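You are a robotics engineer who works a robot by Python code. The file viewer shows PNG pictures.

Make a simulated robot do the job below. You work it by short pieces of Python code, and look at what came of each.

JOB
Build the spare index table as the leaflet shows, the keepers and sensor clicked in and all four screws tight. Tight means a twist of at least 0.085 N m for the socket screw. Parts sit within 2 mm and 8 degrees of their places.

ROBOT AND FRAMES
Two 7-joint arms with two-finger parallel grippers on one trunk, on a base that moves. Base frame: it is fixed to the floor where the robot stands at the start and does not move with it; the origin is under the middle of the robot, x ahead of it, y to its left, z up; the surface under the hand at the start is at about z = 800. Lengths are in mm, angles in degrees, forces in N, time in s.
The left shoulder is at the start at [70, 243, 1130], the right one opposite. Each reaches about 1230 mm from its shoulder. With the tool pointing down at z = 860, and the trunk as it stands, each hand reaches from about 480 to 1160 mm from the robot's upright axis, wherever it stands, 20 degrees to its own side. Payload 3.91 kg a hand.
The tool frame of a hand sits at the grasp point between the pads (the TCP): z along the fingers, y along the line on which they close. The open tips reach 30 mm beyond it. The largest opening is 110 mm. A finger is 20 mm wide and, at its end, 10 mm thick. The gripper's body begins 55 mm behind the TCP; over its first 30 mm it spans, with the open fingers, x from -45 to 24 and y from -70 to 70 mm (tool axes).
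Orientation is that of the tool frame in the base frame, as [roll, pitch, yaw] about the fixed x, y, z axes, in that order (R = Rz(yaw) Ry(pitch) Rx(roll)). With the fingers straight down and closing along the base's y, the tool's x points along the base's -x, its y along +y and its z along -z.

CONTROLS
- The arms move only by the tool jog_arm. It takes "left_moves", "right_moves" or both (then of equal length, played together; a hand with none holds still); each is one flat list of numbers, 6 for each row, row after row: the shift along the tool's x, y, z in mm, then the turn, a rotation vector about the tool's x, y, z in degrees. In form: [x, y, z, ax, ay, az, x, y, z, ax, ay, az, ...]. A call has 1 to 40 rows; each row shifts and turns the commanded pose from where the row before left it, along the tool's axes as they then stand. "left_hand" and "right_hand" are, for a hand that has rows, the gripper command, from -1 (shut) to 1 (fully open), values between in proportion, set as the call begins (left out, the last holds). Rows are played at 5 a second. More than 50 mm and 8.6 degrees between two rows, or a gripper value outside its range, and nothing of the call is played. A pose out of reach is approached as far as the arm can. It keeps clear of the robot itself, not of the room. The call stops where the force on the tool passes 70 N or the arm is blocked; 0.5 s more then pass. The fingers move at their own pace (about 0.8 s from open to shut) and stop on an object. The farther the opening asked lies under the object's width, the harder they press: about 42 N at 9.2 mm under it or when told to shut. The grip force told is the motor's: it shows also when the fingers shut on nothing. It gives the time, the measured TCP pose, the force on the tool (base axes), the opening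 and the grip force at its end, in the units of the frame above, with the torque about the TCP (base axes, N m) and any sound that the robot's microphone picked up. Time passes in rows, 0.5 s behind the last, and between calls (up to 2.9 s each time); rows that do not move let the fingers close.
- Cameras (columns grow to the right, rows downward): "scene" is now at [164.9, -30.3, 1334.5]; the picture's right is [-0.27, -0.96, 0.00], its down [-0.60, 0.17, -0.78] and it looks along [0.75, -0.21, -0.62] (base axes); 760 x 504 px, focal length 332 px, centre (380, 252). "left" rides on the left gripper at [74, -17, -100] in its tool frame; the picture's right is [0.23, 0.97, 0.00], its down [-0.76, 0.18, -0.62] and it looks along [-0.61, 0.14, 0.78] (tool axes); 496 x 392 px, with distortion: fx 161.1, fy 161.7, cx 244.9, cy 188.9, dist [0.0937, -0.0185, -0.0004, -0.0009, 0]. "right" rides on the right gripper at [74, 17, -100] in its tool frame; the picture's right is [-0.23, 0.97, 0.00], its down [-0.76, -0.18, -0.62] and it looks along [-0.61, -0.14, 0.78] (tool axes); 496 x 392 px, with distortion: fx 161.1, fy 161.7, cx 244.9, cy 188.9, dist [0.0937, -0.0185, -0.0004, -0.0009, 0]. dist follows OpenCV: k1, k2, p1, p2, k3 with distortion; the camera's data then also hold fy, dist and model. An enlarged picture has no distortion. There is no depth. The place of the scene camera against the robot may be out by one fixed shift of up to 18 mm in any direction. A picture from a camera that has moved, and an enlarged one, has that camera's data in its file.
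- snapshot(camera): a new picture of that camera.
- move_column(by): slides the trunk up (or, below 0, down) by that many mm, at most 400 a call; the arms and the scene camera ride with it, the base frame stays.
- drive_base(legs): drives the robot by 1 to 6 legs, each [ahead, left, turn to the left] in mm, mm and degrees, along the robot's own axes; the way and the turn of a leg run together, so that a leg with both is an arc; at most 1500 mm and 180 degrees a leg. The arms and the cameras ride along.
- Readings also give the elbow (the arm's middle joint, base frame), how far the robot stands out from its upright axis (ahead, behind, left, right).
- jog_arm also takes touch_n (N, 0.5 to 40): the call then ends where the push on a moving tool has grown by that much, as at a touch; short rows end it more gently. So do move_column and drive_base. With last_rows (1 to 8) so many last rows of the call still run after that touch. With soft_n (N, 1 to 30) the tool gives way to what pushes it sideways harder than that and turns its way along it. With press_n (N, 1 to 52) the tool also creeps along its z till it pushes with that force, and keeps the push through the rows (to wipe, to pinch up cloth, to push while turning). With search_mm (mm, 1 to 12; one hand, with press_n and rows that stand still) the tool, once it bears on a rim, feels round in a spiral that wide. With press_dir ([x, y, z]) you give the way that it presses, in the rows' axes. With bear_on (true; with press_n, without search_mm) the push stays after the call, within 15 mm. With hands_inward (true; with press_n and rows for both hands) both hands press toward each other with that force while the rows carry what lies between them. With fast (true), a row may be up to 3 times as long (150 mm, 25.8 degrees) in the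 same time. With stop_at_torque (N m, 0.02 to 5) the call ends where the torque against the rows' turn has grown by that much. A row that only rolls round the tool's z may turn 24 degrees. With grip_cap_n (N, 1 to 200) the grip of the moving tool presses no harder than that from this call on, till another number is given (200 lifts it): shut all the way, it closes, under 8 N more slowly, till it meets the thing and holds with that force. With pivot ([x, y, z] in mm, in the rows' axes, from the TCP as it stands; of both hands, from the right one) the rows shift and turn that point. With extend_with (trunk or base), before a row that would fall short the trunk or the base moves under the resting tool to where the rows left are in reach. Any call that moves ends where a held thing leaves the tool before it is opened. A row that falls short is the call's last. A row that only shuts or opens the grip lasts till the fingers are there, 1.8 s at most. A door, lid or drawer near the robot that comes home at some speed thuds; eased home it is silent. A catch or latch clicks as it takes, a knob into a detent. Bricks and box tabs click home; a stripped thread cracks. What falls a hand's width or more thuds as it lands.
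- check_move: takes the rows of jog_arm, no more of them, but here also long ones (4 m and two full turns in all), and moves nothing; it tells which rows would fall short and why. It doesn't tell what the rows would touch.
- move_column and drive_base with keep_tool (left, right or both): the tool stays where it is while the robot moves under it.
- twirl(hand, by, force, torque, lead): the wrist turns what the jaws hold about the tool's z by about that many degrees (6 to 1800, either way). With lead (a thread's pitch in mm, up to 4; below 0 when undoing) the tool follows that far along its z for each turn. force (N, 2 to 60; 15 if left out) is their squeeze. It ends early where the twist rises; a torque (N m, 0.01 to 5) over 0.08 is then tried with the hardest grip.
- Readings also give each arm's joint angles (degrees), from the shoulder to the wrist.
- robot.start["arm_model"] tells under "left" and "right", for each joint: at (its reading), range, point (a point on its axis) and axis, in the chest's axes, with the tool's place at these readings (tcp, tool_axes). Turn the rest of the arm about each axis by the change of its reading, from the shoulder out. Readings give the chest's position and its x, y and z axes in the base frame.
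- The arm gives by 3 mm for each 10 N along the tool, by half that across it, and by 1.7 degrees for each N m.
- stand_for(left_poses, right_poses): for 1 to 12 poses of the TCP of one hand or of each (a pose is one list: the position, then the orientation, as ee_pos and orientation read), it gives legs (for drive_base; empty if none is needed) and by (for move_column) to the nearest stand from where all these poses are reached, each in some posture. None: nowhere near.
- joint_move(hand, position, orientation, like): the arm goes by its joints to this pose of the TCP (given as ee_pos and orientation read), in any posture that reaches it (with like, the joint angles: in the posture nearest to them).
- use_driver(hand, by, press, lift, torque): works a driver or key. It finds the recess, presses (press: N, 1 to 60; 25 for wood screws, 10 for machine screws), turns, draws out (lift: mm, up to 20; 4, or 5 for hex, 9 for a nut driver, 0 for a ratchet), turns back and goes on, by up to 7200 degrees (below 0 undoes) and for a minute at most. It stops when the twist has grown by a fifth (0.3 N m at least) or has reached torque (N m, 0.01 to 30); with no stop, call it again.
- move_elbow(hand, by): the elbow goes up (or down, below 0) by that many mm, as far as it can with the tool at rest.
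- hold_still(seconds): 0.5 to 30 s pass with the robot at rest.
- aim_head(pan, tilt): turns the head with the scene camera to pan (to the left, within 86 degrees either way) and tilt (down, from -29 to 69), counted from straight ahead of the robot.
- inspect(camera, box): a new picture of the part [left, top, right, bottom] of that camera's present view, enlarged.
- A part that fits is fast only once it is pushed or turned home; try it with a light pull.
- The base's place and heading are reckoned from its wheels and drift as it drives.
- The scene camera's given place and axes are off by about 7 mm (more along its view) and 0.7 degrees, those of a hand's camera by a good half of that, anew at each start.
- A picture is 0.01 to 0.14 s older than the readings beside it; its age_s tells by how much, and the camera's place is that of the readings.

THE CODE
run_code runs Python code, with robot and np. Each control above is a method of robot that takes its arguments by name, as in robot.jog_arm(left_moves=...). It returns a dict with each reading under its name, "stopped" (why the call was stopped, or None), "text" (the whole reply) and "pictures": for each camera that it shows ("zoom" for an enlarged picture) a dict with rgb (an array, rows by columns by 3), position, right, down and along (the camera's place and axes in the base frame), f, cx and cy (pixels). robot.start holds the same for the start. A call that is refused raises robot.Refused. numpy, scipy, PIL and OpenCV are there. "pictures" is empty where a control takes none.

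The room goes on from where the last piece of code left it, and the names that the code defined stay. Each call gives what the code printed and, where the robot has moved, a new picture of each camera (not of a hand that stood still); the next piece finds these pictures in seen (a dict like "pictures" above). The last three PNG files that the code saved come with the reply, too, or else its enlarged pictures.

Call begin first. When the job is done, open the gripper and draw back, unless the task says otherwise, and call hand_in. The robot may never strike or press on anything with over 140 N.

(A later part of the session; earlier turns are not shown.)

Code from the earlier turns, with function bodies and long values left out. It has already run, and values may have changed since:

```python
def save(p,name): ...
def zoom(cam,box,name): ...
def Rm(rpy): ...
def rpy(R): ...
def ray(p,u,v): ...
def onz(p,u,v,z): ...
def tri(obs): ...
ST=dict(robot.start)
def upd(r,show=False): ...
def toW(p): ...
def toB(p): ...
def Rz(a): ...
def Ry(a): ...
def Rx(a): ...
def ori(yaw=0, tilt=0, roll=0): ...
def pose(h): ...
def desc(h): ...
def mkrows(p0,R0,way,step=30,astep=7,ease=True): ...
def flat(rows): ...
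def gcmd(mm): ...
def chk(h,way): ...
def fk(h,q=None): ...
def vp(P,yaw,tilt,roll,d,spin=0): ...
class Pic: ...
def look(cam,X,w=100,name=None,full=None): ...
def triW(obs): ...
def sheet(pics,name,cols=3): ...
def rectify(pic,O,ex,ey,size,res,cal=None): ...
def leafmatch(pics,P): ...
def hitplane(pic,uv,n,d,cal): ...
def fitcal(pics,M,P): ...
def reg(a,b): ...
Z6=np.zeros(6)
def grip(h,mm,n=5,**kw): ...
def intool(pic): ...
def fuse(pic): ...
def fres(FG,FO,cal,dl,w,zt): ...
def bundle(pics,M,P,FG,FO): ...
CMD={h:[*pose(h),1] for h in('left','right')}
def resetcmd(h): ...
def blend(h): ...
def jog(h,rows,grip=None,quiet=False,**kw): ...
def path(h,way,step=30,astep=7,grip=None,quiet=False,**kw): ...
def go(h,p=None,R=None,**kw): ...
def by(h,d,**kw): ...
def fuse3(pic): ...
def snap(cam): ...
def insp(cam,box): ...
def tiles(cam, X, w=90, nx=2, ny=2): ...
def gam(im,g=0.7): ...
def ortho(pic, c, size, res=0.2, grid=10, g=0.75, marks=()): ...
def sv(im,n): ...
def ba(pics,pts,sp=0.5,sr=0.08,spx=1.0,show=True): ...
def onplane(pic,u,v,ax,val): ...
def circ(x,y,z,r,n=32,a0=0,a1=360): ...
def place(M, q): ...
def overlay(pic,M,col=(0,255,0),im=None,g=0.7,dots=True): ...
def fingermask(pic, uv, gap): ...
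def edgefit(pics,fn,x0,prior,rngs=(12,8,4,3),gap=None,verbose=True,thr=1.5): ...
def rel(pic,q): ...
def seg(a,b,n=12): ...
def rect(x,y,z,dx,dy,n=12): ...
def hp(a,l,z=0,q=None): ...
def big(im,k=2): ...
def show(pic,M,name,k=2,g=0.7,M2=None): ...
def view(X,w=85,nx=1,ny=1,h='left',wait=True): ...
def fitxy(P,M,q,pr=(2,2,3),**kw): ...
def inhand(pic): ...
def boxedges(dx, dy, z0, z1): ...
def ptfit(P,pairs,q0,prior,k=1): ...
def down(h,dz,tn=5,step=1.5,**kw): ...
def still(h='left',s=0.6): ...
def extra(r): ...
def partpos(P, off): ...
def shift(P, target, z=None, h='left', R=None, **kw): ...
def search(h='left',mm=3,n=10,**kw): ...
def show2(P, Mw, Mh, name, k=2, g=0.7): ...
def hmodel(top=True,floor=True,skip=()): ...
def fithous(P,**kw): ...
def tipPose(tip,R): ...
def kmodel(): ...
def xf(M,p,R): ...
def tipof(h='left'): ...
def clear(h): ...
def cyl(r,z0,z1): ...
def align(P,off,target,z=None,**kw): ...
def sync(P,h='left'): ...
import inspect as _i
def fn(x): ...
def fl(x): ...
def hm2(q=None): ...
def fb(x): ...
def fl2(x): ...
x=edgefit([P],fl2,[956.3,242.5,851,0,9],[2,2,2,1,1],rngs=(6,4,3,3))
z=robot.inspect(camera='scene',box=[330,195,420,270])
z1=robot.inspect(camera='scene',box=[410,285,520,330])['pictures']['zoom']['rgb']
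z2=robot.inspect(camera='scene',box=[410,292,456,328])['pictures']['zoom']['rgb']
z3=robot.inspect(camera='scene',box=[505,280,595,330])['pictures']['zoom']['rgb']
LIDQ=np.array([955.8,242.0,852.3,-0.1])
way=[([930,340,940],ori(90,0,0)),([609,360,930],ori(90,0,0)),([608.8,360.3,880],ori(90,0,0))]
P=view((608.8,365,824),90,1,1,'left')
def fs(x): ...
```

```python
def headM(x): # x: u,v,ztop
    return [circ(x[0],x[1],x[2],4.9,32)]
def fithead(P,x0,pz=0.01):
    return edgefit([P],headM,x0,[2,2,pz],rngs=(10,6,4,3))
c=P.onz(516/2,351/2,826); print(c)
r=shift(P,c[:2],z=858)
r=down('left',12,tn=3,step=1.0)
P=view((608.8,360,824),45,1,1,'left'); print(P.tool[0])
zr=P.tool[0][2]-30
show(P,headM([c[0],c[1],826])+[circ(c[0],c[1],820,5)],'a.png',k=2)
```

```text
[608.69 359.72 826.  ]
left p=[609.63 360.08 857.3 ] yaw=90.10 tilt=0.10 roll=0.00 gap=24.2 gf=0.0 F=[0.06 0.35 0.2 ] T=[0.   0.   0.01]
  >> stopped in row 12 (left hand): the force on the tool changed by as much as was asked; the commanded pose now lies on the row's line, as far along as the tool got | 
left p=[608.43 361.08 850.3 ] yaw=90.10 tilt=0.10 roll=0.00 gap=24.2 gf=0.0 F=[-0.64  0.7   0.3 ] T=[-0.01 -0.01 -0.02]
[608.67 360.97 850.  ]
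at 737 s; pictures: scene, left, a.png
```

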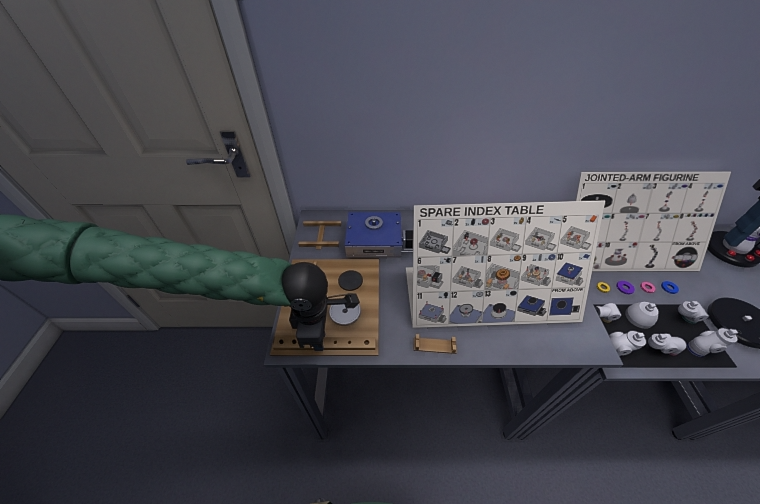

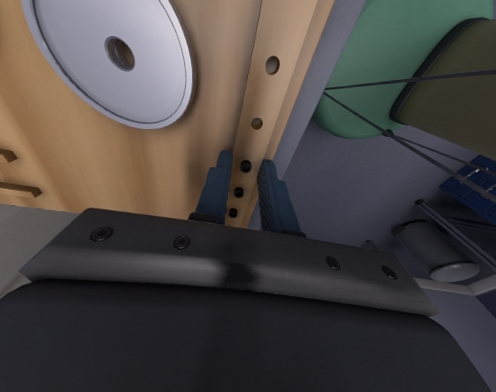

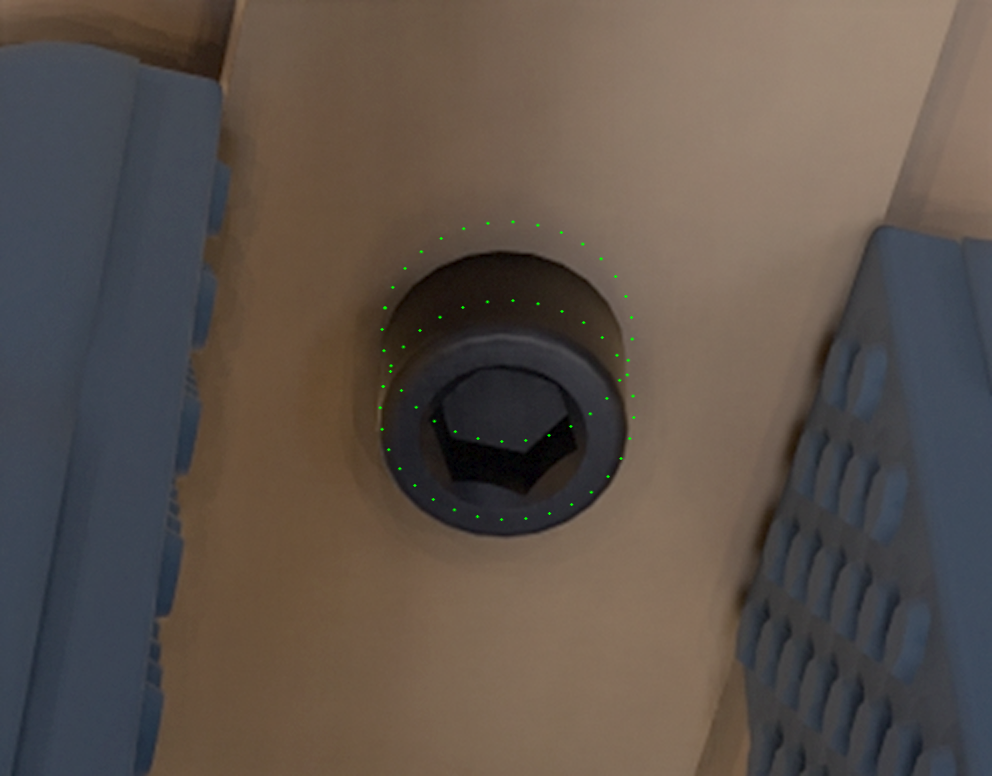

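```python
for z in (824,825,826,827): print(z,P.onz(503/2,432/2,z))
c=P.onz(503/2,432/2,826)
r=shift(P,c[:2],z=850.7)
r=jog('left',[Z6]*6,-1,grip_cap_n=200)
P=view((608.8,360,824),45,1,1,'left'); print(P.tool[0]); Pg=P
r=by('left',[0,0,25],step=3)
P=view(tipof('left'),45,1,1,'left'); print(P.tool[0])
H=inhand(P)
M=[circ(0,0,-24.7,4.9),circ(0,0,-30.7,5),circ(0,0,-38.7,3)]
show(inhand(Pg),M,'a.png',k=2);show(H,M,'b.png',k=2)
```

```text
824 [608.3  361.83 824.  ]
825 [608.44 361.24 825.  ]
826 [608.59 360.64 826.  ]
827 [608.73 360.05 827.  ]
left p=[608.   360.57 848.4 ] yaw=90.10 tilt=0.10 roll=-0.10 gap=24.2 gf=0.0 F=[ 0.93 -1.12  0.  ] T=[-0.01  0.01 -0.05]
left p=[608.05 360.7  848.5 ] yaw=90.10 tilt=0.20 roll=0.00 gap=8.7 gf=42.0 F=[-0.72 -0.86  0.8 ] T=[ 0.01 -0.03 -0.02]
[608.29 360.03 849.51]
left p=[607.17 360.97 875.1 ] yaw=90.10 tilt=0.20 roll=0.00 gap=8.7 gf=42.1 F=[-0.3   0.19 -0.9 ] T=[-0.03 -0.    0.02]
[608.14 360.46 875.77]
at 742 s; pictures: scene, left, a.png, b.png
```

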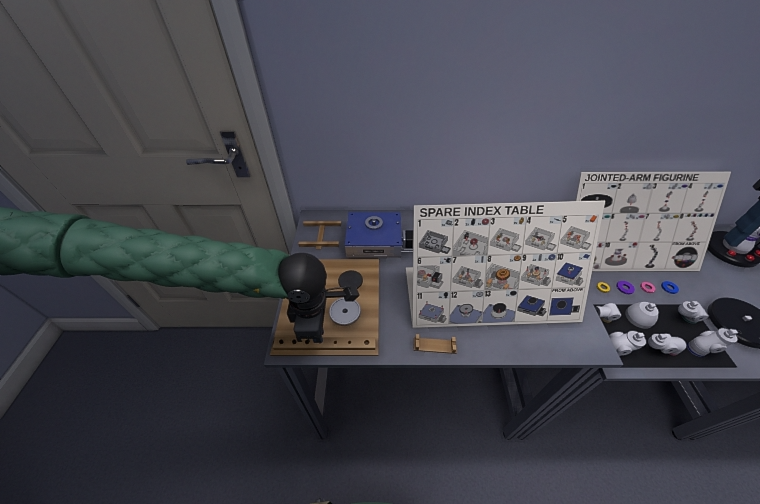

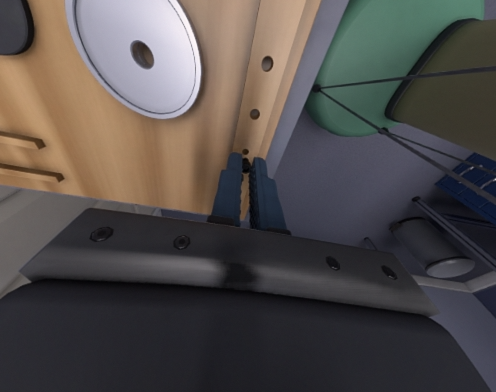

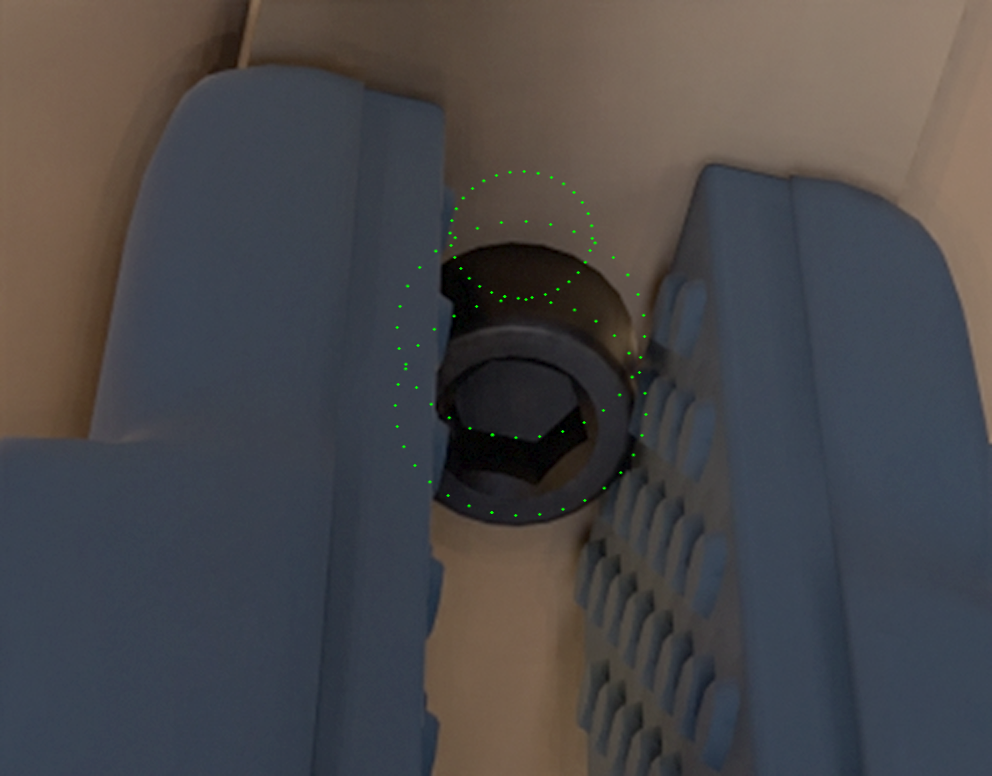

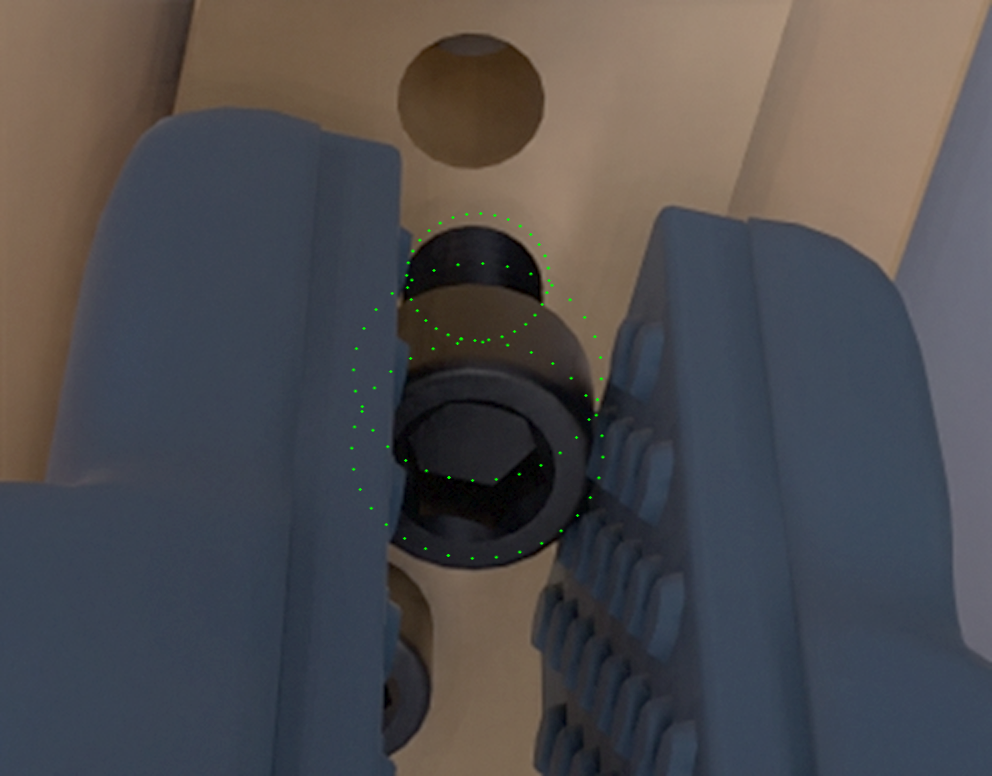

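```python
z=robot.inspect(camera='scene',box=[290,320,340,353])['pictures']['zoom']['rgb']
sv(gam(z,0.6),'c.png')
def lidhole(a,l,q=None):
    q=LIDQ if q is None else q
    t=np.radians(q[3]); return np.array([q[0]+a*np.cos(t)-l*np.sin(t),q[1]+a*np.sin(t)+l*np.cos(t),q[2]])
hl=lidhole(-60,70); print(hl)
sync(P)
way=[([620,360,925],ori(90,0,0)),([hl[0],hl[1],925],ori(90,0,0)),([hl[0],hl[1],900],ori(90,0,0))]
r=path('left',way)
P=view(hl+[0,0,8],50,1,1,'left'); print(P.tool[0])
SM=[circ(0.1,0.2,-23.7,4.8),circ(0.1,0.2,-29.7,5),circ(0.1,0.2,-38.2,3)]
show2(P,[circ(*hl,3.3)],SM,'a.png',k=2)
```

```text
[895.92 312.1  852.3 ]
left p=[896.14 311.74 900.  ] yaw=90.10 tilt=0.10 roll=0.00 gap=8.7 gf=42.2 F=[-0.28  0.64 -0.2 ] T=[ 0.01  0.03 -0.03]
[895.72 311.93 900.34]
at 746 s; pictures: scene, left, c.png, a.png
```

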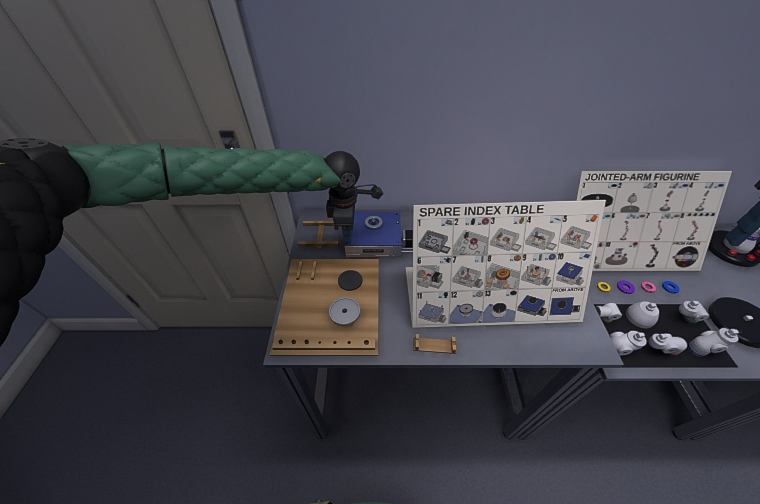

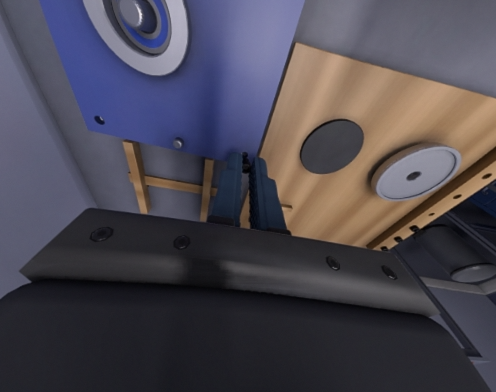

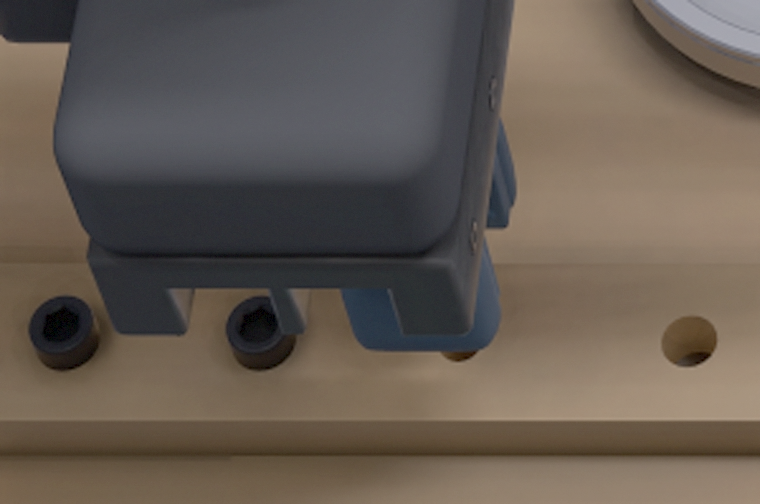

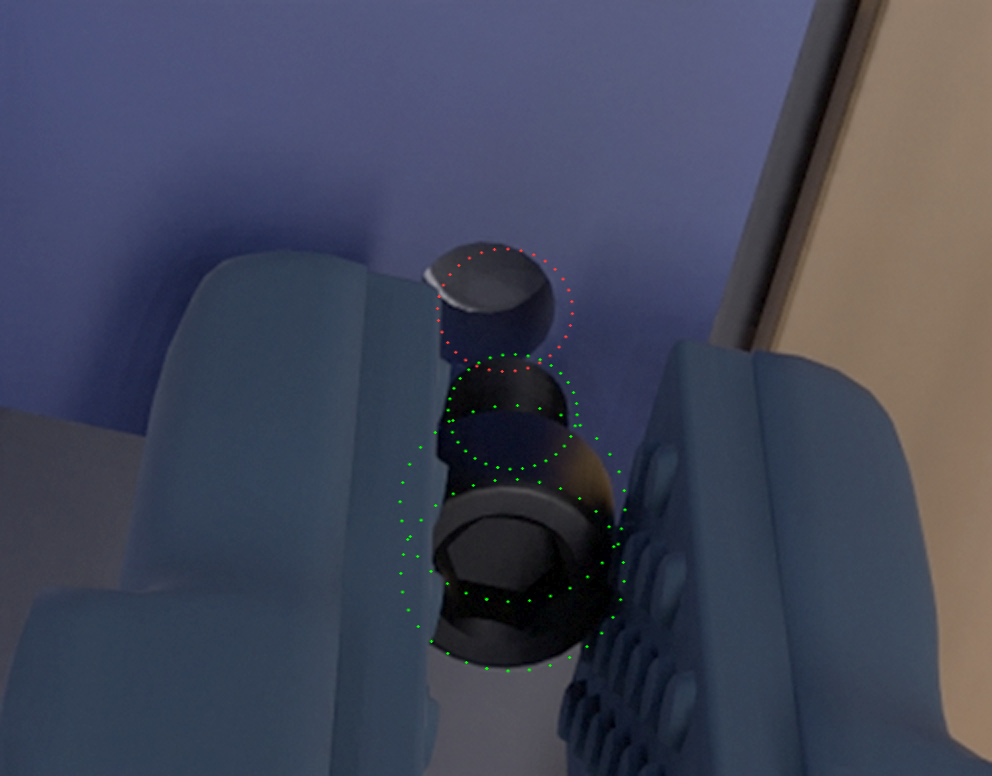

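```python
c=P.onz(488/2,303/2,852.3); print(c)
r=shift(P,[c[0]-0.3,c[1]-0.3],z=893)
P=view(hl+[0,0,8],50,1,1,'left'); print(P.tool[0])
SM=[circ(0.1,-0.2,-23.7,4.8),circ(0.1,-0.2,-29.7,5),circ(0.1,-0.2,-38.2,3)]
show2(P,[circ(*c,3.3)],SM,'a.png',k=2)
r=down('left',12,tn=4,step=0.8)
P=view(hl+[0,0,8],50,1,1,'left'); print(P.tool[0])
show2(P,[circ(*c,3.3)],SM,'b.png',k=2)
```

```text
[896.77 311.92 852.3 ]
left p=[896.47 312.76 893.5 ] yaw=90.10 tilt=0.20 roll=0.00 gap=8.7 gf=42.2 F=[0.42 0.29 0.3 ] T=[ 0.04 -0.04 -0.03]
[896.98 311.97 893.8 ]
  >> stopped in row 3 (left hand): the force on the tool changed by as much as was asked; the commanded pose now lies on the row's line, as far along as the tool got | 
left p=[896.19 312.64 893.7 ] yaw=90.10 tilt=0.20 roll=0.00 gap=8.7 gf=42.2 F=[ 0.54  0.02 -0.2 ] T=[0.01 0.04 0.01]
[897.26 311.81 893.99]
at 748 s; pictures: scene, left, a.png, b.png
```

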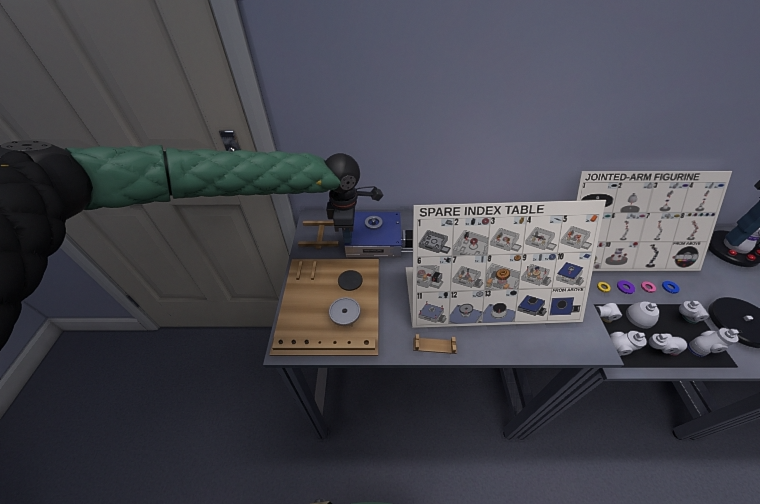

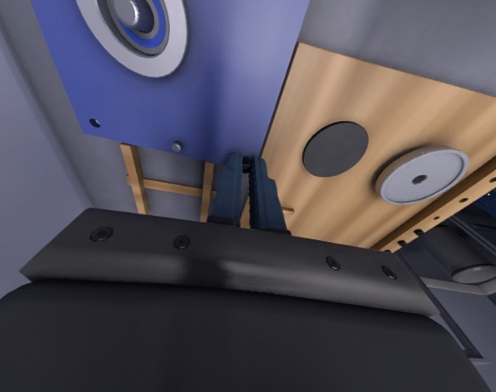

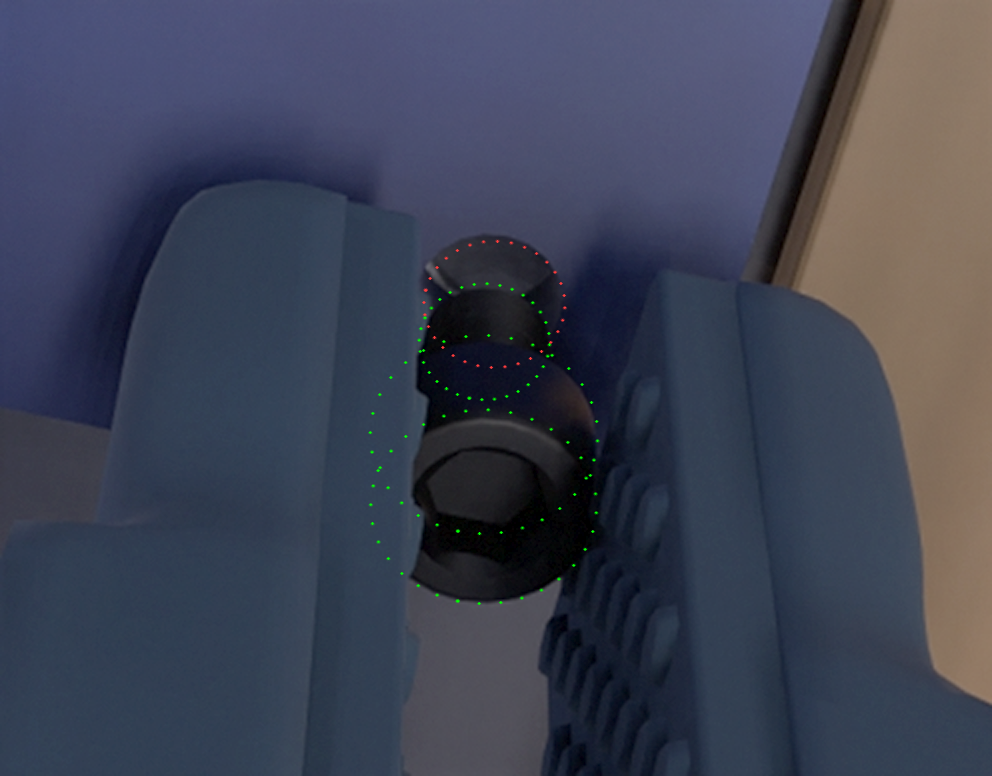

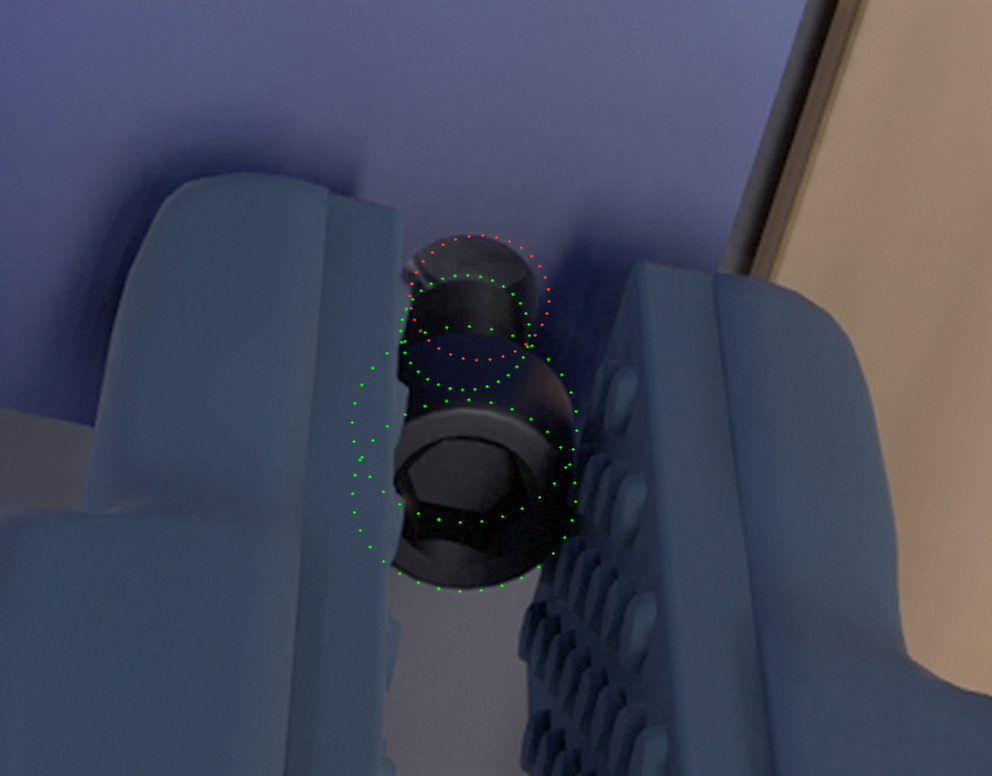

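```python
r=shift(P,P.tool[0][:2]+np.array([-0.1,-1.1]),z=894)
P=view(hl+[0,0,8],50,1,1,'left'); print(P.tool[0])
show2(P,[circ(*c,3.3)],SM,'a.png',k=2)
r=down('left',10,tn=4,step=0.8)
P=view(hl+[0,0,8],50,1,1,'left'); print(P.tool[0])
show2(P,[circ(*c,3.3)],SM,'b.png',k=2)
```

```text
left p=[897.03 310.71 893.1 ] yaw=90.10 tilt=0.20 roll=0.00 gap=8.7 gf=42.5 F=[-0.53  0.97 -1.3 ] T=[-0.04  0.01 -0.01]
[897.1  310.21 894.24]
  >> stopped in row 8 (left hand): the force on the tool changed by as much as was asked; the commanded pose now lies on the row's line, as far along as the tool got | 
left p=[898.08 311.06 887.5 ] yaw=90.10 tilt=0.10 roll=0.00 gap=8.7 gf=42.3 F=[-1.38 -1.59 -1.2 ] T=[-0.03  0.03  0.02]
[897.27 310.58 887.77]
at 752 s; pictures: scene, left, a.png, b.png
```

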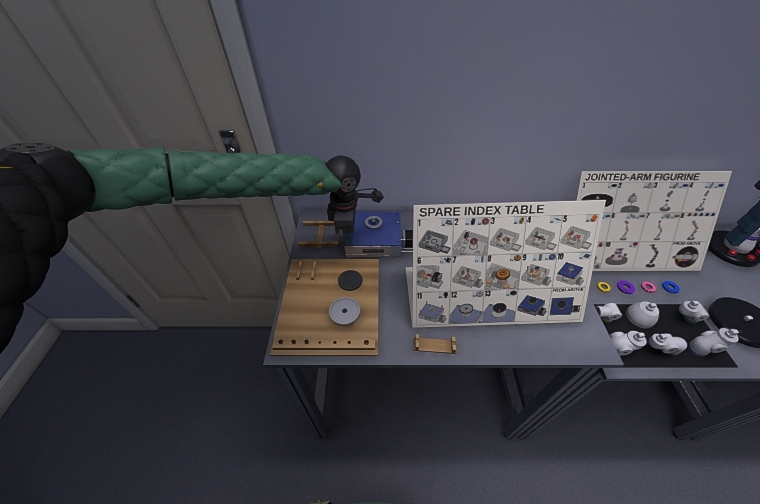

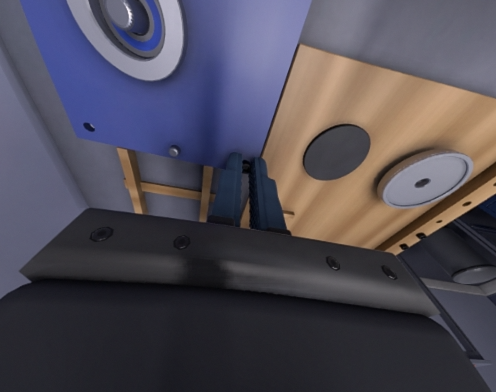

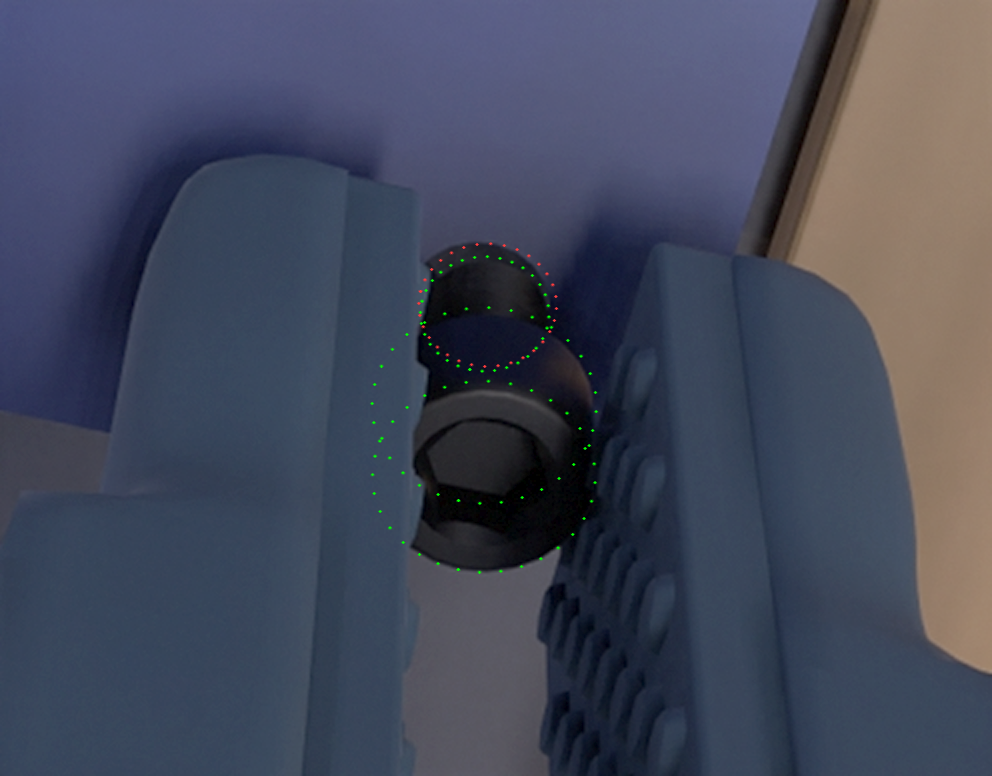

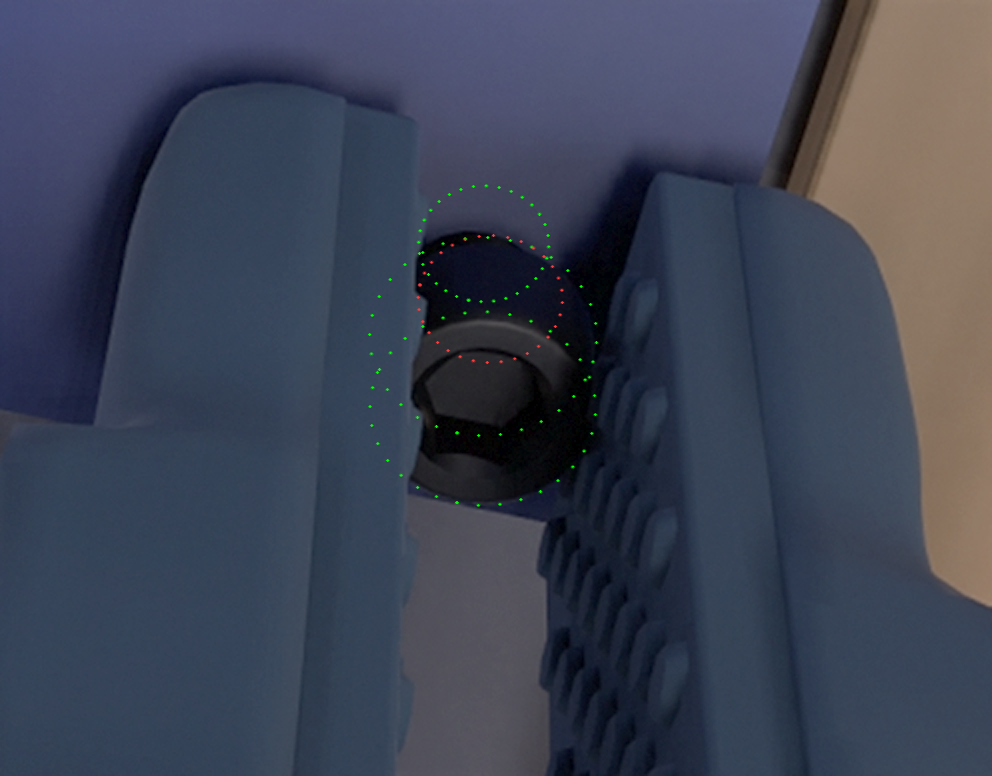

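```python
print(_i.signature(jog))
r=jog('left',[Z6]*2+[[0,0,0,0,0,15]]*8+[Z6]*2,None,press_n=4,pivot=[-1,-0.2,0])
print(r['text'][:900])
resetcmd('left')
P=view(hl+[0,0,8],50,1,1,'left'); print(P.tool[0])
show2(P,[circ(*c,3.3)],SM,'b.png',k=2)
```

```text
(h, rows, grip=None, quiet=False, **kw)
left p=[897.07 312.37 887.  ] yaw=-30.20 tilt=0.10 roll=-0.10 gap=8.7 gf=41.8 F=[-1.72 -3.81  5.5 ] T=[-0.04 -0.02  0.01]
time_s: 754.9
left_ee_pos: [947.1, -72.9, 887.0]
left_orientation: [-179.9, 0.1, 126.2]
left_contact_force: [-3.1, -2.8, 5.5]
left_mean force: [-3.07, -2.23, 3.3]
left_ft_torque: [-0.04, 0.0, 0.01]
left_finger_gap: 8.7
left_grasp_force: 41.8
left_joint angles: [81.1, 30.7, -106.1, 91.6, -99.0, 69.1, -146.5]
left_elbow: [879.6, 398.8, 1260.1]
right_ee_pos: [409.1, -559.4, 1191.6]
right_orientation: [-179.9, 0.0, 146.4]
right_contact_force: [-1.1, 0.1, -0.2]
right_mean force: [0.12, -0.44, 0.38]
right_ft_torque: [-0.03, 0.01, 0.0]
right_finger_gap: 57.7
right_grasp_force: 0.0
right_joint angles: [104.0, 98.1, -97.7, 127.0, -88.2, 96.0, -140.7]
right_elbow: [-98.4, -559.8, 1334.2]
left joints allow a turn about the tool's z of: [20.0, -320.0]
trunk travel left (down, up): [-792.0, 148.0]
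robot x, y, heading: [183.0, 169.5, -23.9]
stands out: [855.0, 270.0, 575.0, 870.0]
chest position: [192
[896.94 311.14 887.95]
at 755 s; pictures: scene, left, b.png
```

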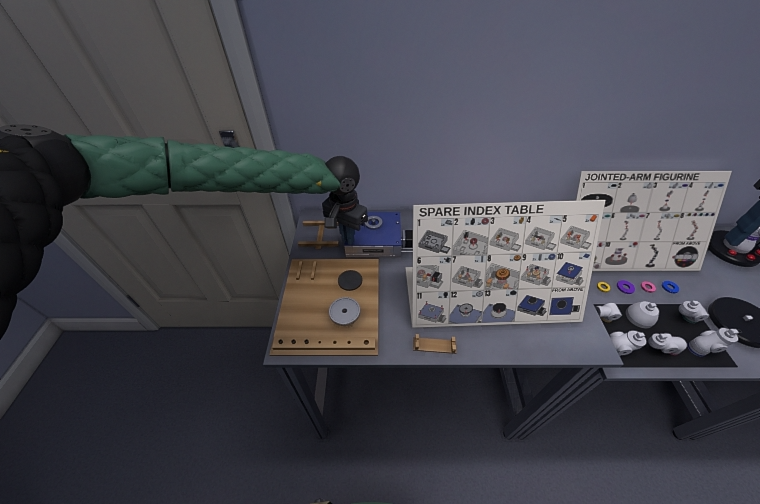

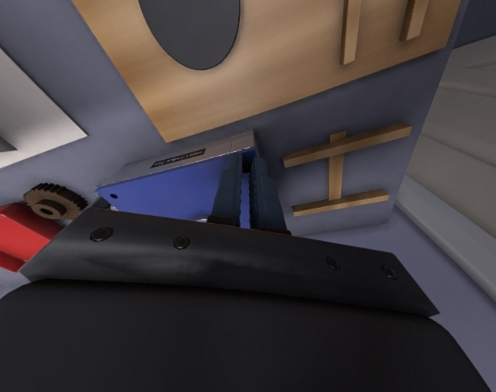

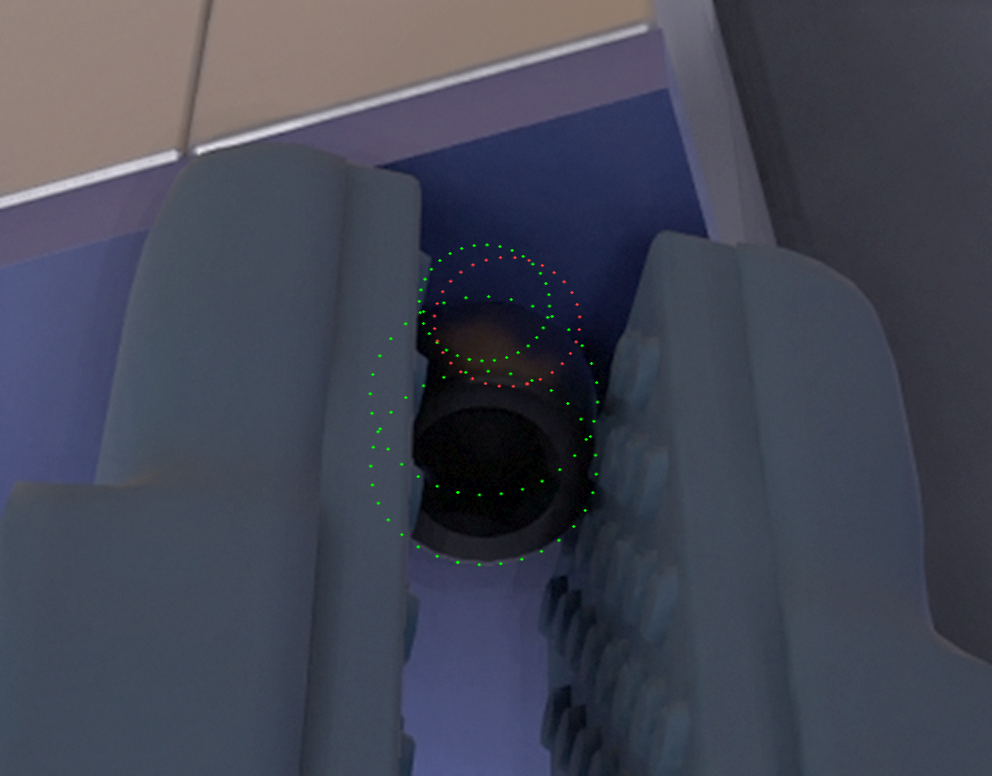

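```python
r=jog('left',[Z6]*3,gcmd(19))
P=view(hl+[0,0,8],50,1,1,'left'); print(P.tool[0]); P0=P
sync(P)
r=go('left',[896.8,311.5,887.3],ori(60,0,0))
P=view(hl+[0,0,8],50,1,1,'left'); print(P.tool[0]); P1=P
r=go('left',[896.8,311.5,887.3],ori(150,0,0))
P=view(hl+[0,0,8],50,1,1,'left'); print(P.tool[0]); P2=P
SM0=[circ(0,0,-24,4.8),circ(0,0,-30,5)]
for p_,n_ in ((P0,'a'),(P1,'b'),(P2,'c')): show2(p_,[circ(896.8,311.5,863.3,4.8)],SM0,n_+'.png',k=2,g=0.5)
```

```text
left p=[896.08 311.39 888.6 ] yaw=-30.10 tilt=0.10 roll=-0.10 gap=18.7 gf=0.1 F=[-0.53  0.21 -1.1 ] T=[-0.01  0.04  0.  ]
[896.64 311.36 888.87]
  (cmd/meas differ [ 0.38  1.13 -4.1 ] )
left p=[897.18 312.63 883.2 ] yaw=60.20 tilt=0.30 roll=-0.00 gap=18.7 gf=0.0 F=[ 0.13 -0.05  0.3 ] T=[ 0.   -0.01  0.03]
[897.33 312.16 884.94]
left p=[897.62 311.62 885.1 ] yaw=150.40 tilt=0.10 roll=0.10 gap=18.7 gf=0.1 F=[ 0.44 -1.01  0.9 ] T=[ 0.01 -0.01 -0.02]
[897.28 311.58 885.91]
at 765 s; pictures: scene, left, a.png, b.png, c.png
```

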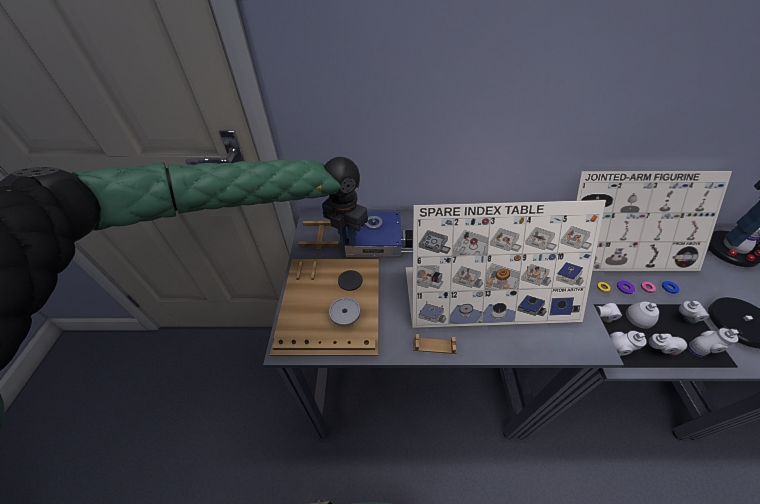

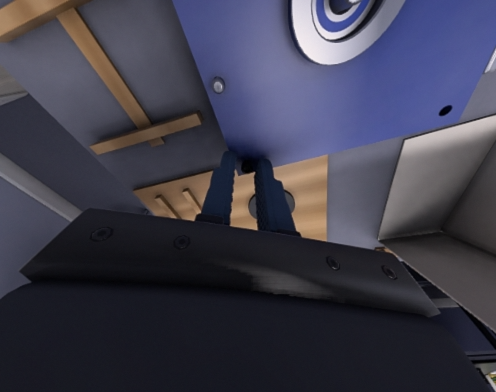

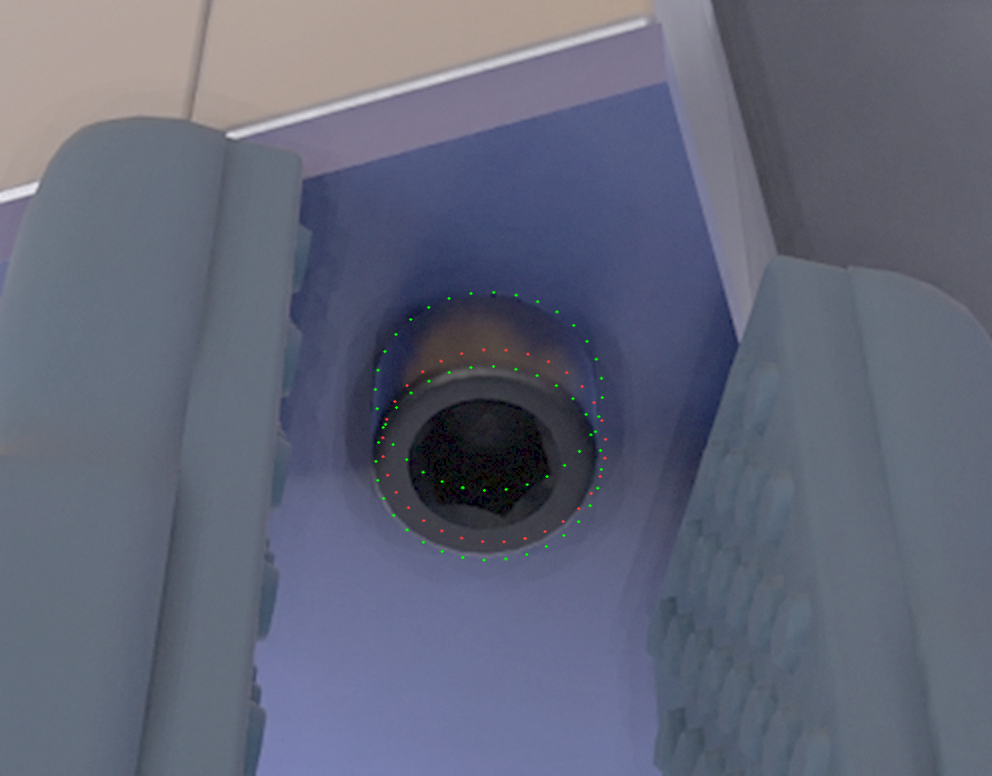

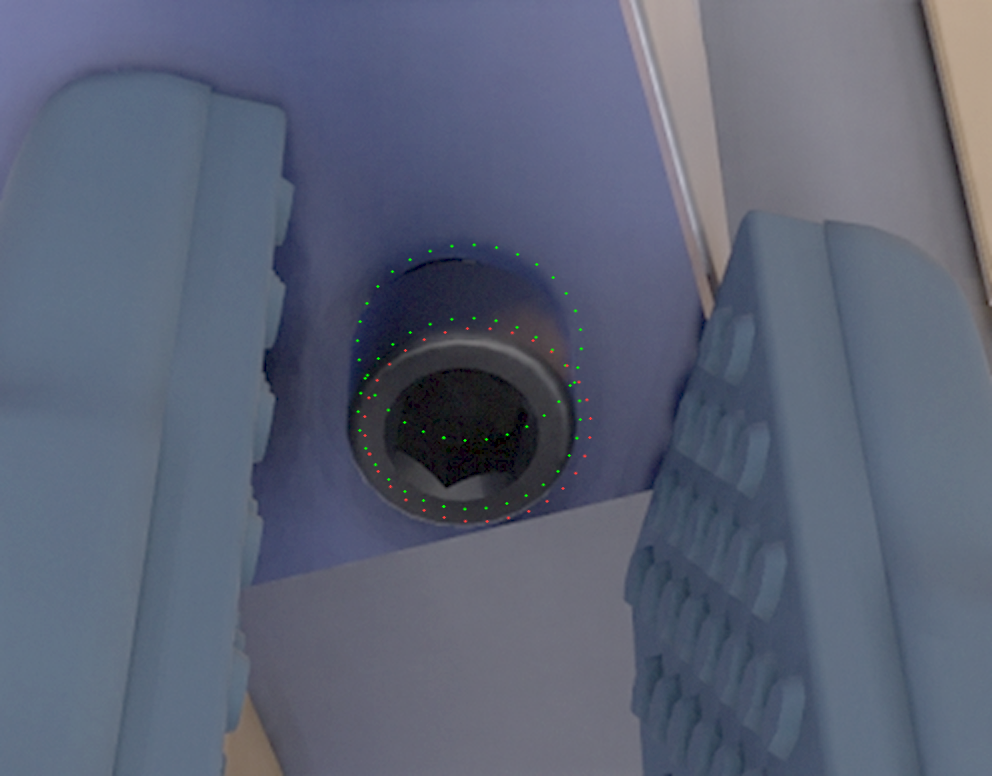

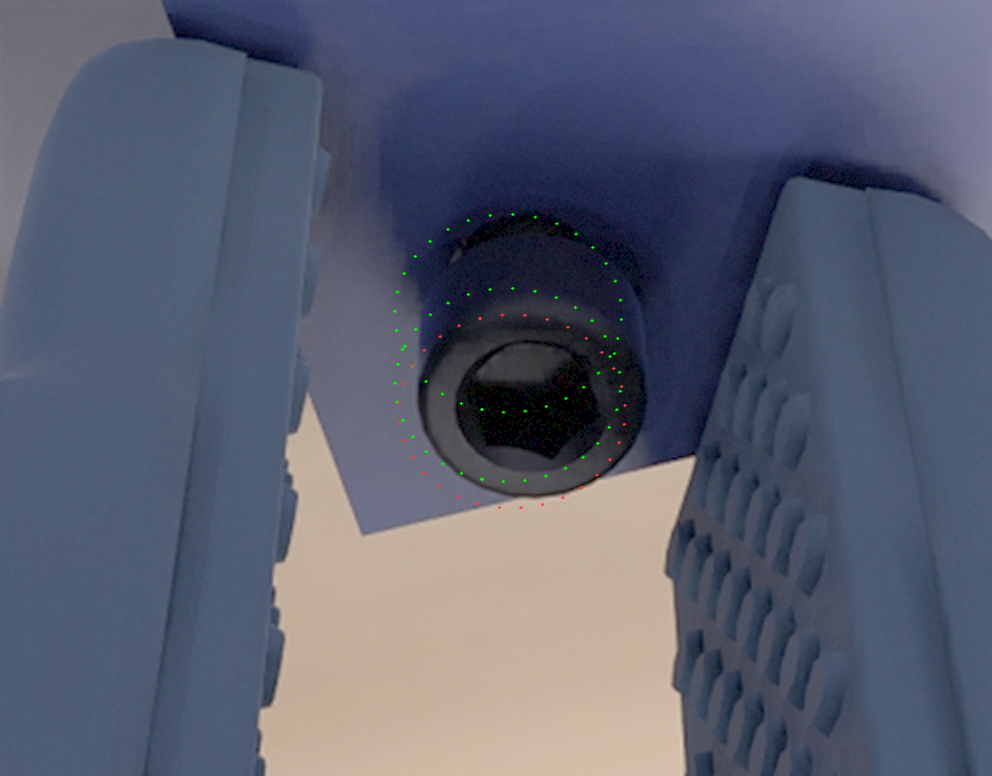

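```python
X=triW([(P0,(486/2,461/2)),(P1,(461/2,428/2)),(P2,(532/2,403/2))]) if True else None
print(X)
for p_,uv in ((P0,(486,461)),(P1,(461,428)),(P2,(532,403))): print(p_.onz(uv[0]/2,uv[1]/2,863.3))
```

```text
Traceback (most recent call last):
  File "code137", line 1, in <module>
    X=triW([(P0,(486/2,461/2)),(P1,(461/2,428/2)),(P2,(532/2,403/2))]) if True else None
      ~~~~^^^^^^^^^^^^^^^^^^^^^^^^^^^^^^^^^^^^^^^^^^^^^^^^^^^^^^^^^^^^
  File "code12", line 43, in triW
    for p,u,v in obs:
        ^^^^^
ValueError: not enough values to unpack (expected 3, got 2)
at 765 s; pictures: none, as the robot has not moved
```

```python
X=triW([(P0,486/2,461/2),(P1,461/2,428/2),(P2,532/2,403/2)])
print(X)
for p_,uv in ((P0,(486,461)),(P1,(461,428)),(P2,(532,403))): print(p_.onz(uv[0]/2,uv[1]/2,863.3))
print(CMD['left'])
```

```text
(array([897.26, 310.86, 863.74]), [0.24, 0.26, 0.41])
[897.39 311.01 863.3 ]
[897.46 311.4  863.3 ]
[897.01 310.52 863.3 ]
[array([897.  , 311.53, 886.75]), array([[ 0.87, -0.5 , -0.  ],
       [-0.5 , -0.87, -0.  ],
       [-0.  ,  0.  , -1.  ]]), 4]
at 765 s; pictures: none, as the robot has not moved
```

```python
r=shift(P2,[897.2,310.9],z=888.0)
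P=view(hl+[0,0,8],50,1,1,'left'); print(P.tool[0])
r=robot.twirl(hand='left',by=360,force=15,lead=1.0)
upd(r); resetcmd('left'); print(desc('left')); print(r['stopped']); print(extra(r))
print(r['text'])
P=view(hl+[0,0,8],50,1,1,'left'); print(P.tool[0])
show2(P,[circ(897.2,310.9,863.5,4.8)],SM0,'a.png',k=2,g=0.5)
```

```text
left p=[897.67 311.75 886.8 ] yaw=150.30 tilt=-0.00 roll=0.00 gap=18.7 gf=0.1 F=[ 0.26 -0.1  -1.  ] T=[-0.02  0.    0.01]
[897.05 310.94 887.22]
left p=[897.71 311.66 886.8 ] yaw=-29.80 tilt=-0.40 roll=0.10 gap=16.1 gf=0.1 F=[ 0.46  0.2  -0.7 ] T=[ 0.01 -0.03 -0.02]
None
fingers rolled: 360.0 | strokes: 3
time_s: 783.3
left_ee_pos: [947.4, -73.8, 886.8]
left_orientation: [179.9, -0.4, 126.6]
left_contact_force: [0.5, 0.0, -0.7]
left_mean force: [-0.17, -0.26, -0.54]
left_ft_torque: [0.0, -0.03, -0.02]
left_finger_gap: 16.1
left_grasp_force: 0.1
left_joint angles: [76.5, 31.2, -99.6, 91.3, -102.5, 74.0, -147.1]
left_elbow: [875.9, 405.3, 1225.0]
right_ee_pos: [409.2, -559.3, 1191.5]
right_orientation: [-179.9, 0.0, 146.5]
right_contact_force: [0.4, -0.3, 0.1]
right_mean force: [-0.13, 0.13, 0.1]
right_ft_torque: [0.0, -0.03, -0.01]
right_finger_gap: 57.7
right_grasp_force: 0.0
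right_joint angles: [104.1, 98.1, -97.6, 127.0, -88.2, 96.1, -140.8]
right_elbow: [-99.5, -563.1, 1330.1]
trunk travel left (down, up): [-792.0, 148.0]
robot x, y, heading: [183.0, 169.5, -23.9]
stands out: [856.0, 270.0, 576.0, 869.0]
chest position: [192.5, 159.5, 1345.4]
chest axes: [[0.917, -0.3988, -0.0075], [0.3988, 0.917, 0.0031], [0.0057, -0.0059, 1.0]]
head pan, tilt: [0.0, 47.9]
fingers rolled: 360.0
strokes: 3
[897.39 310.83 886.57]
at 784 s; pictures: scene, left, a.png
```

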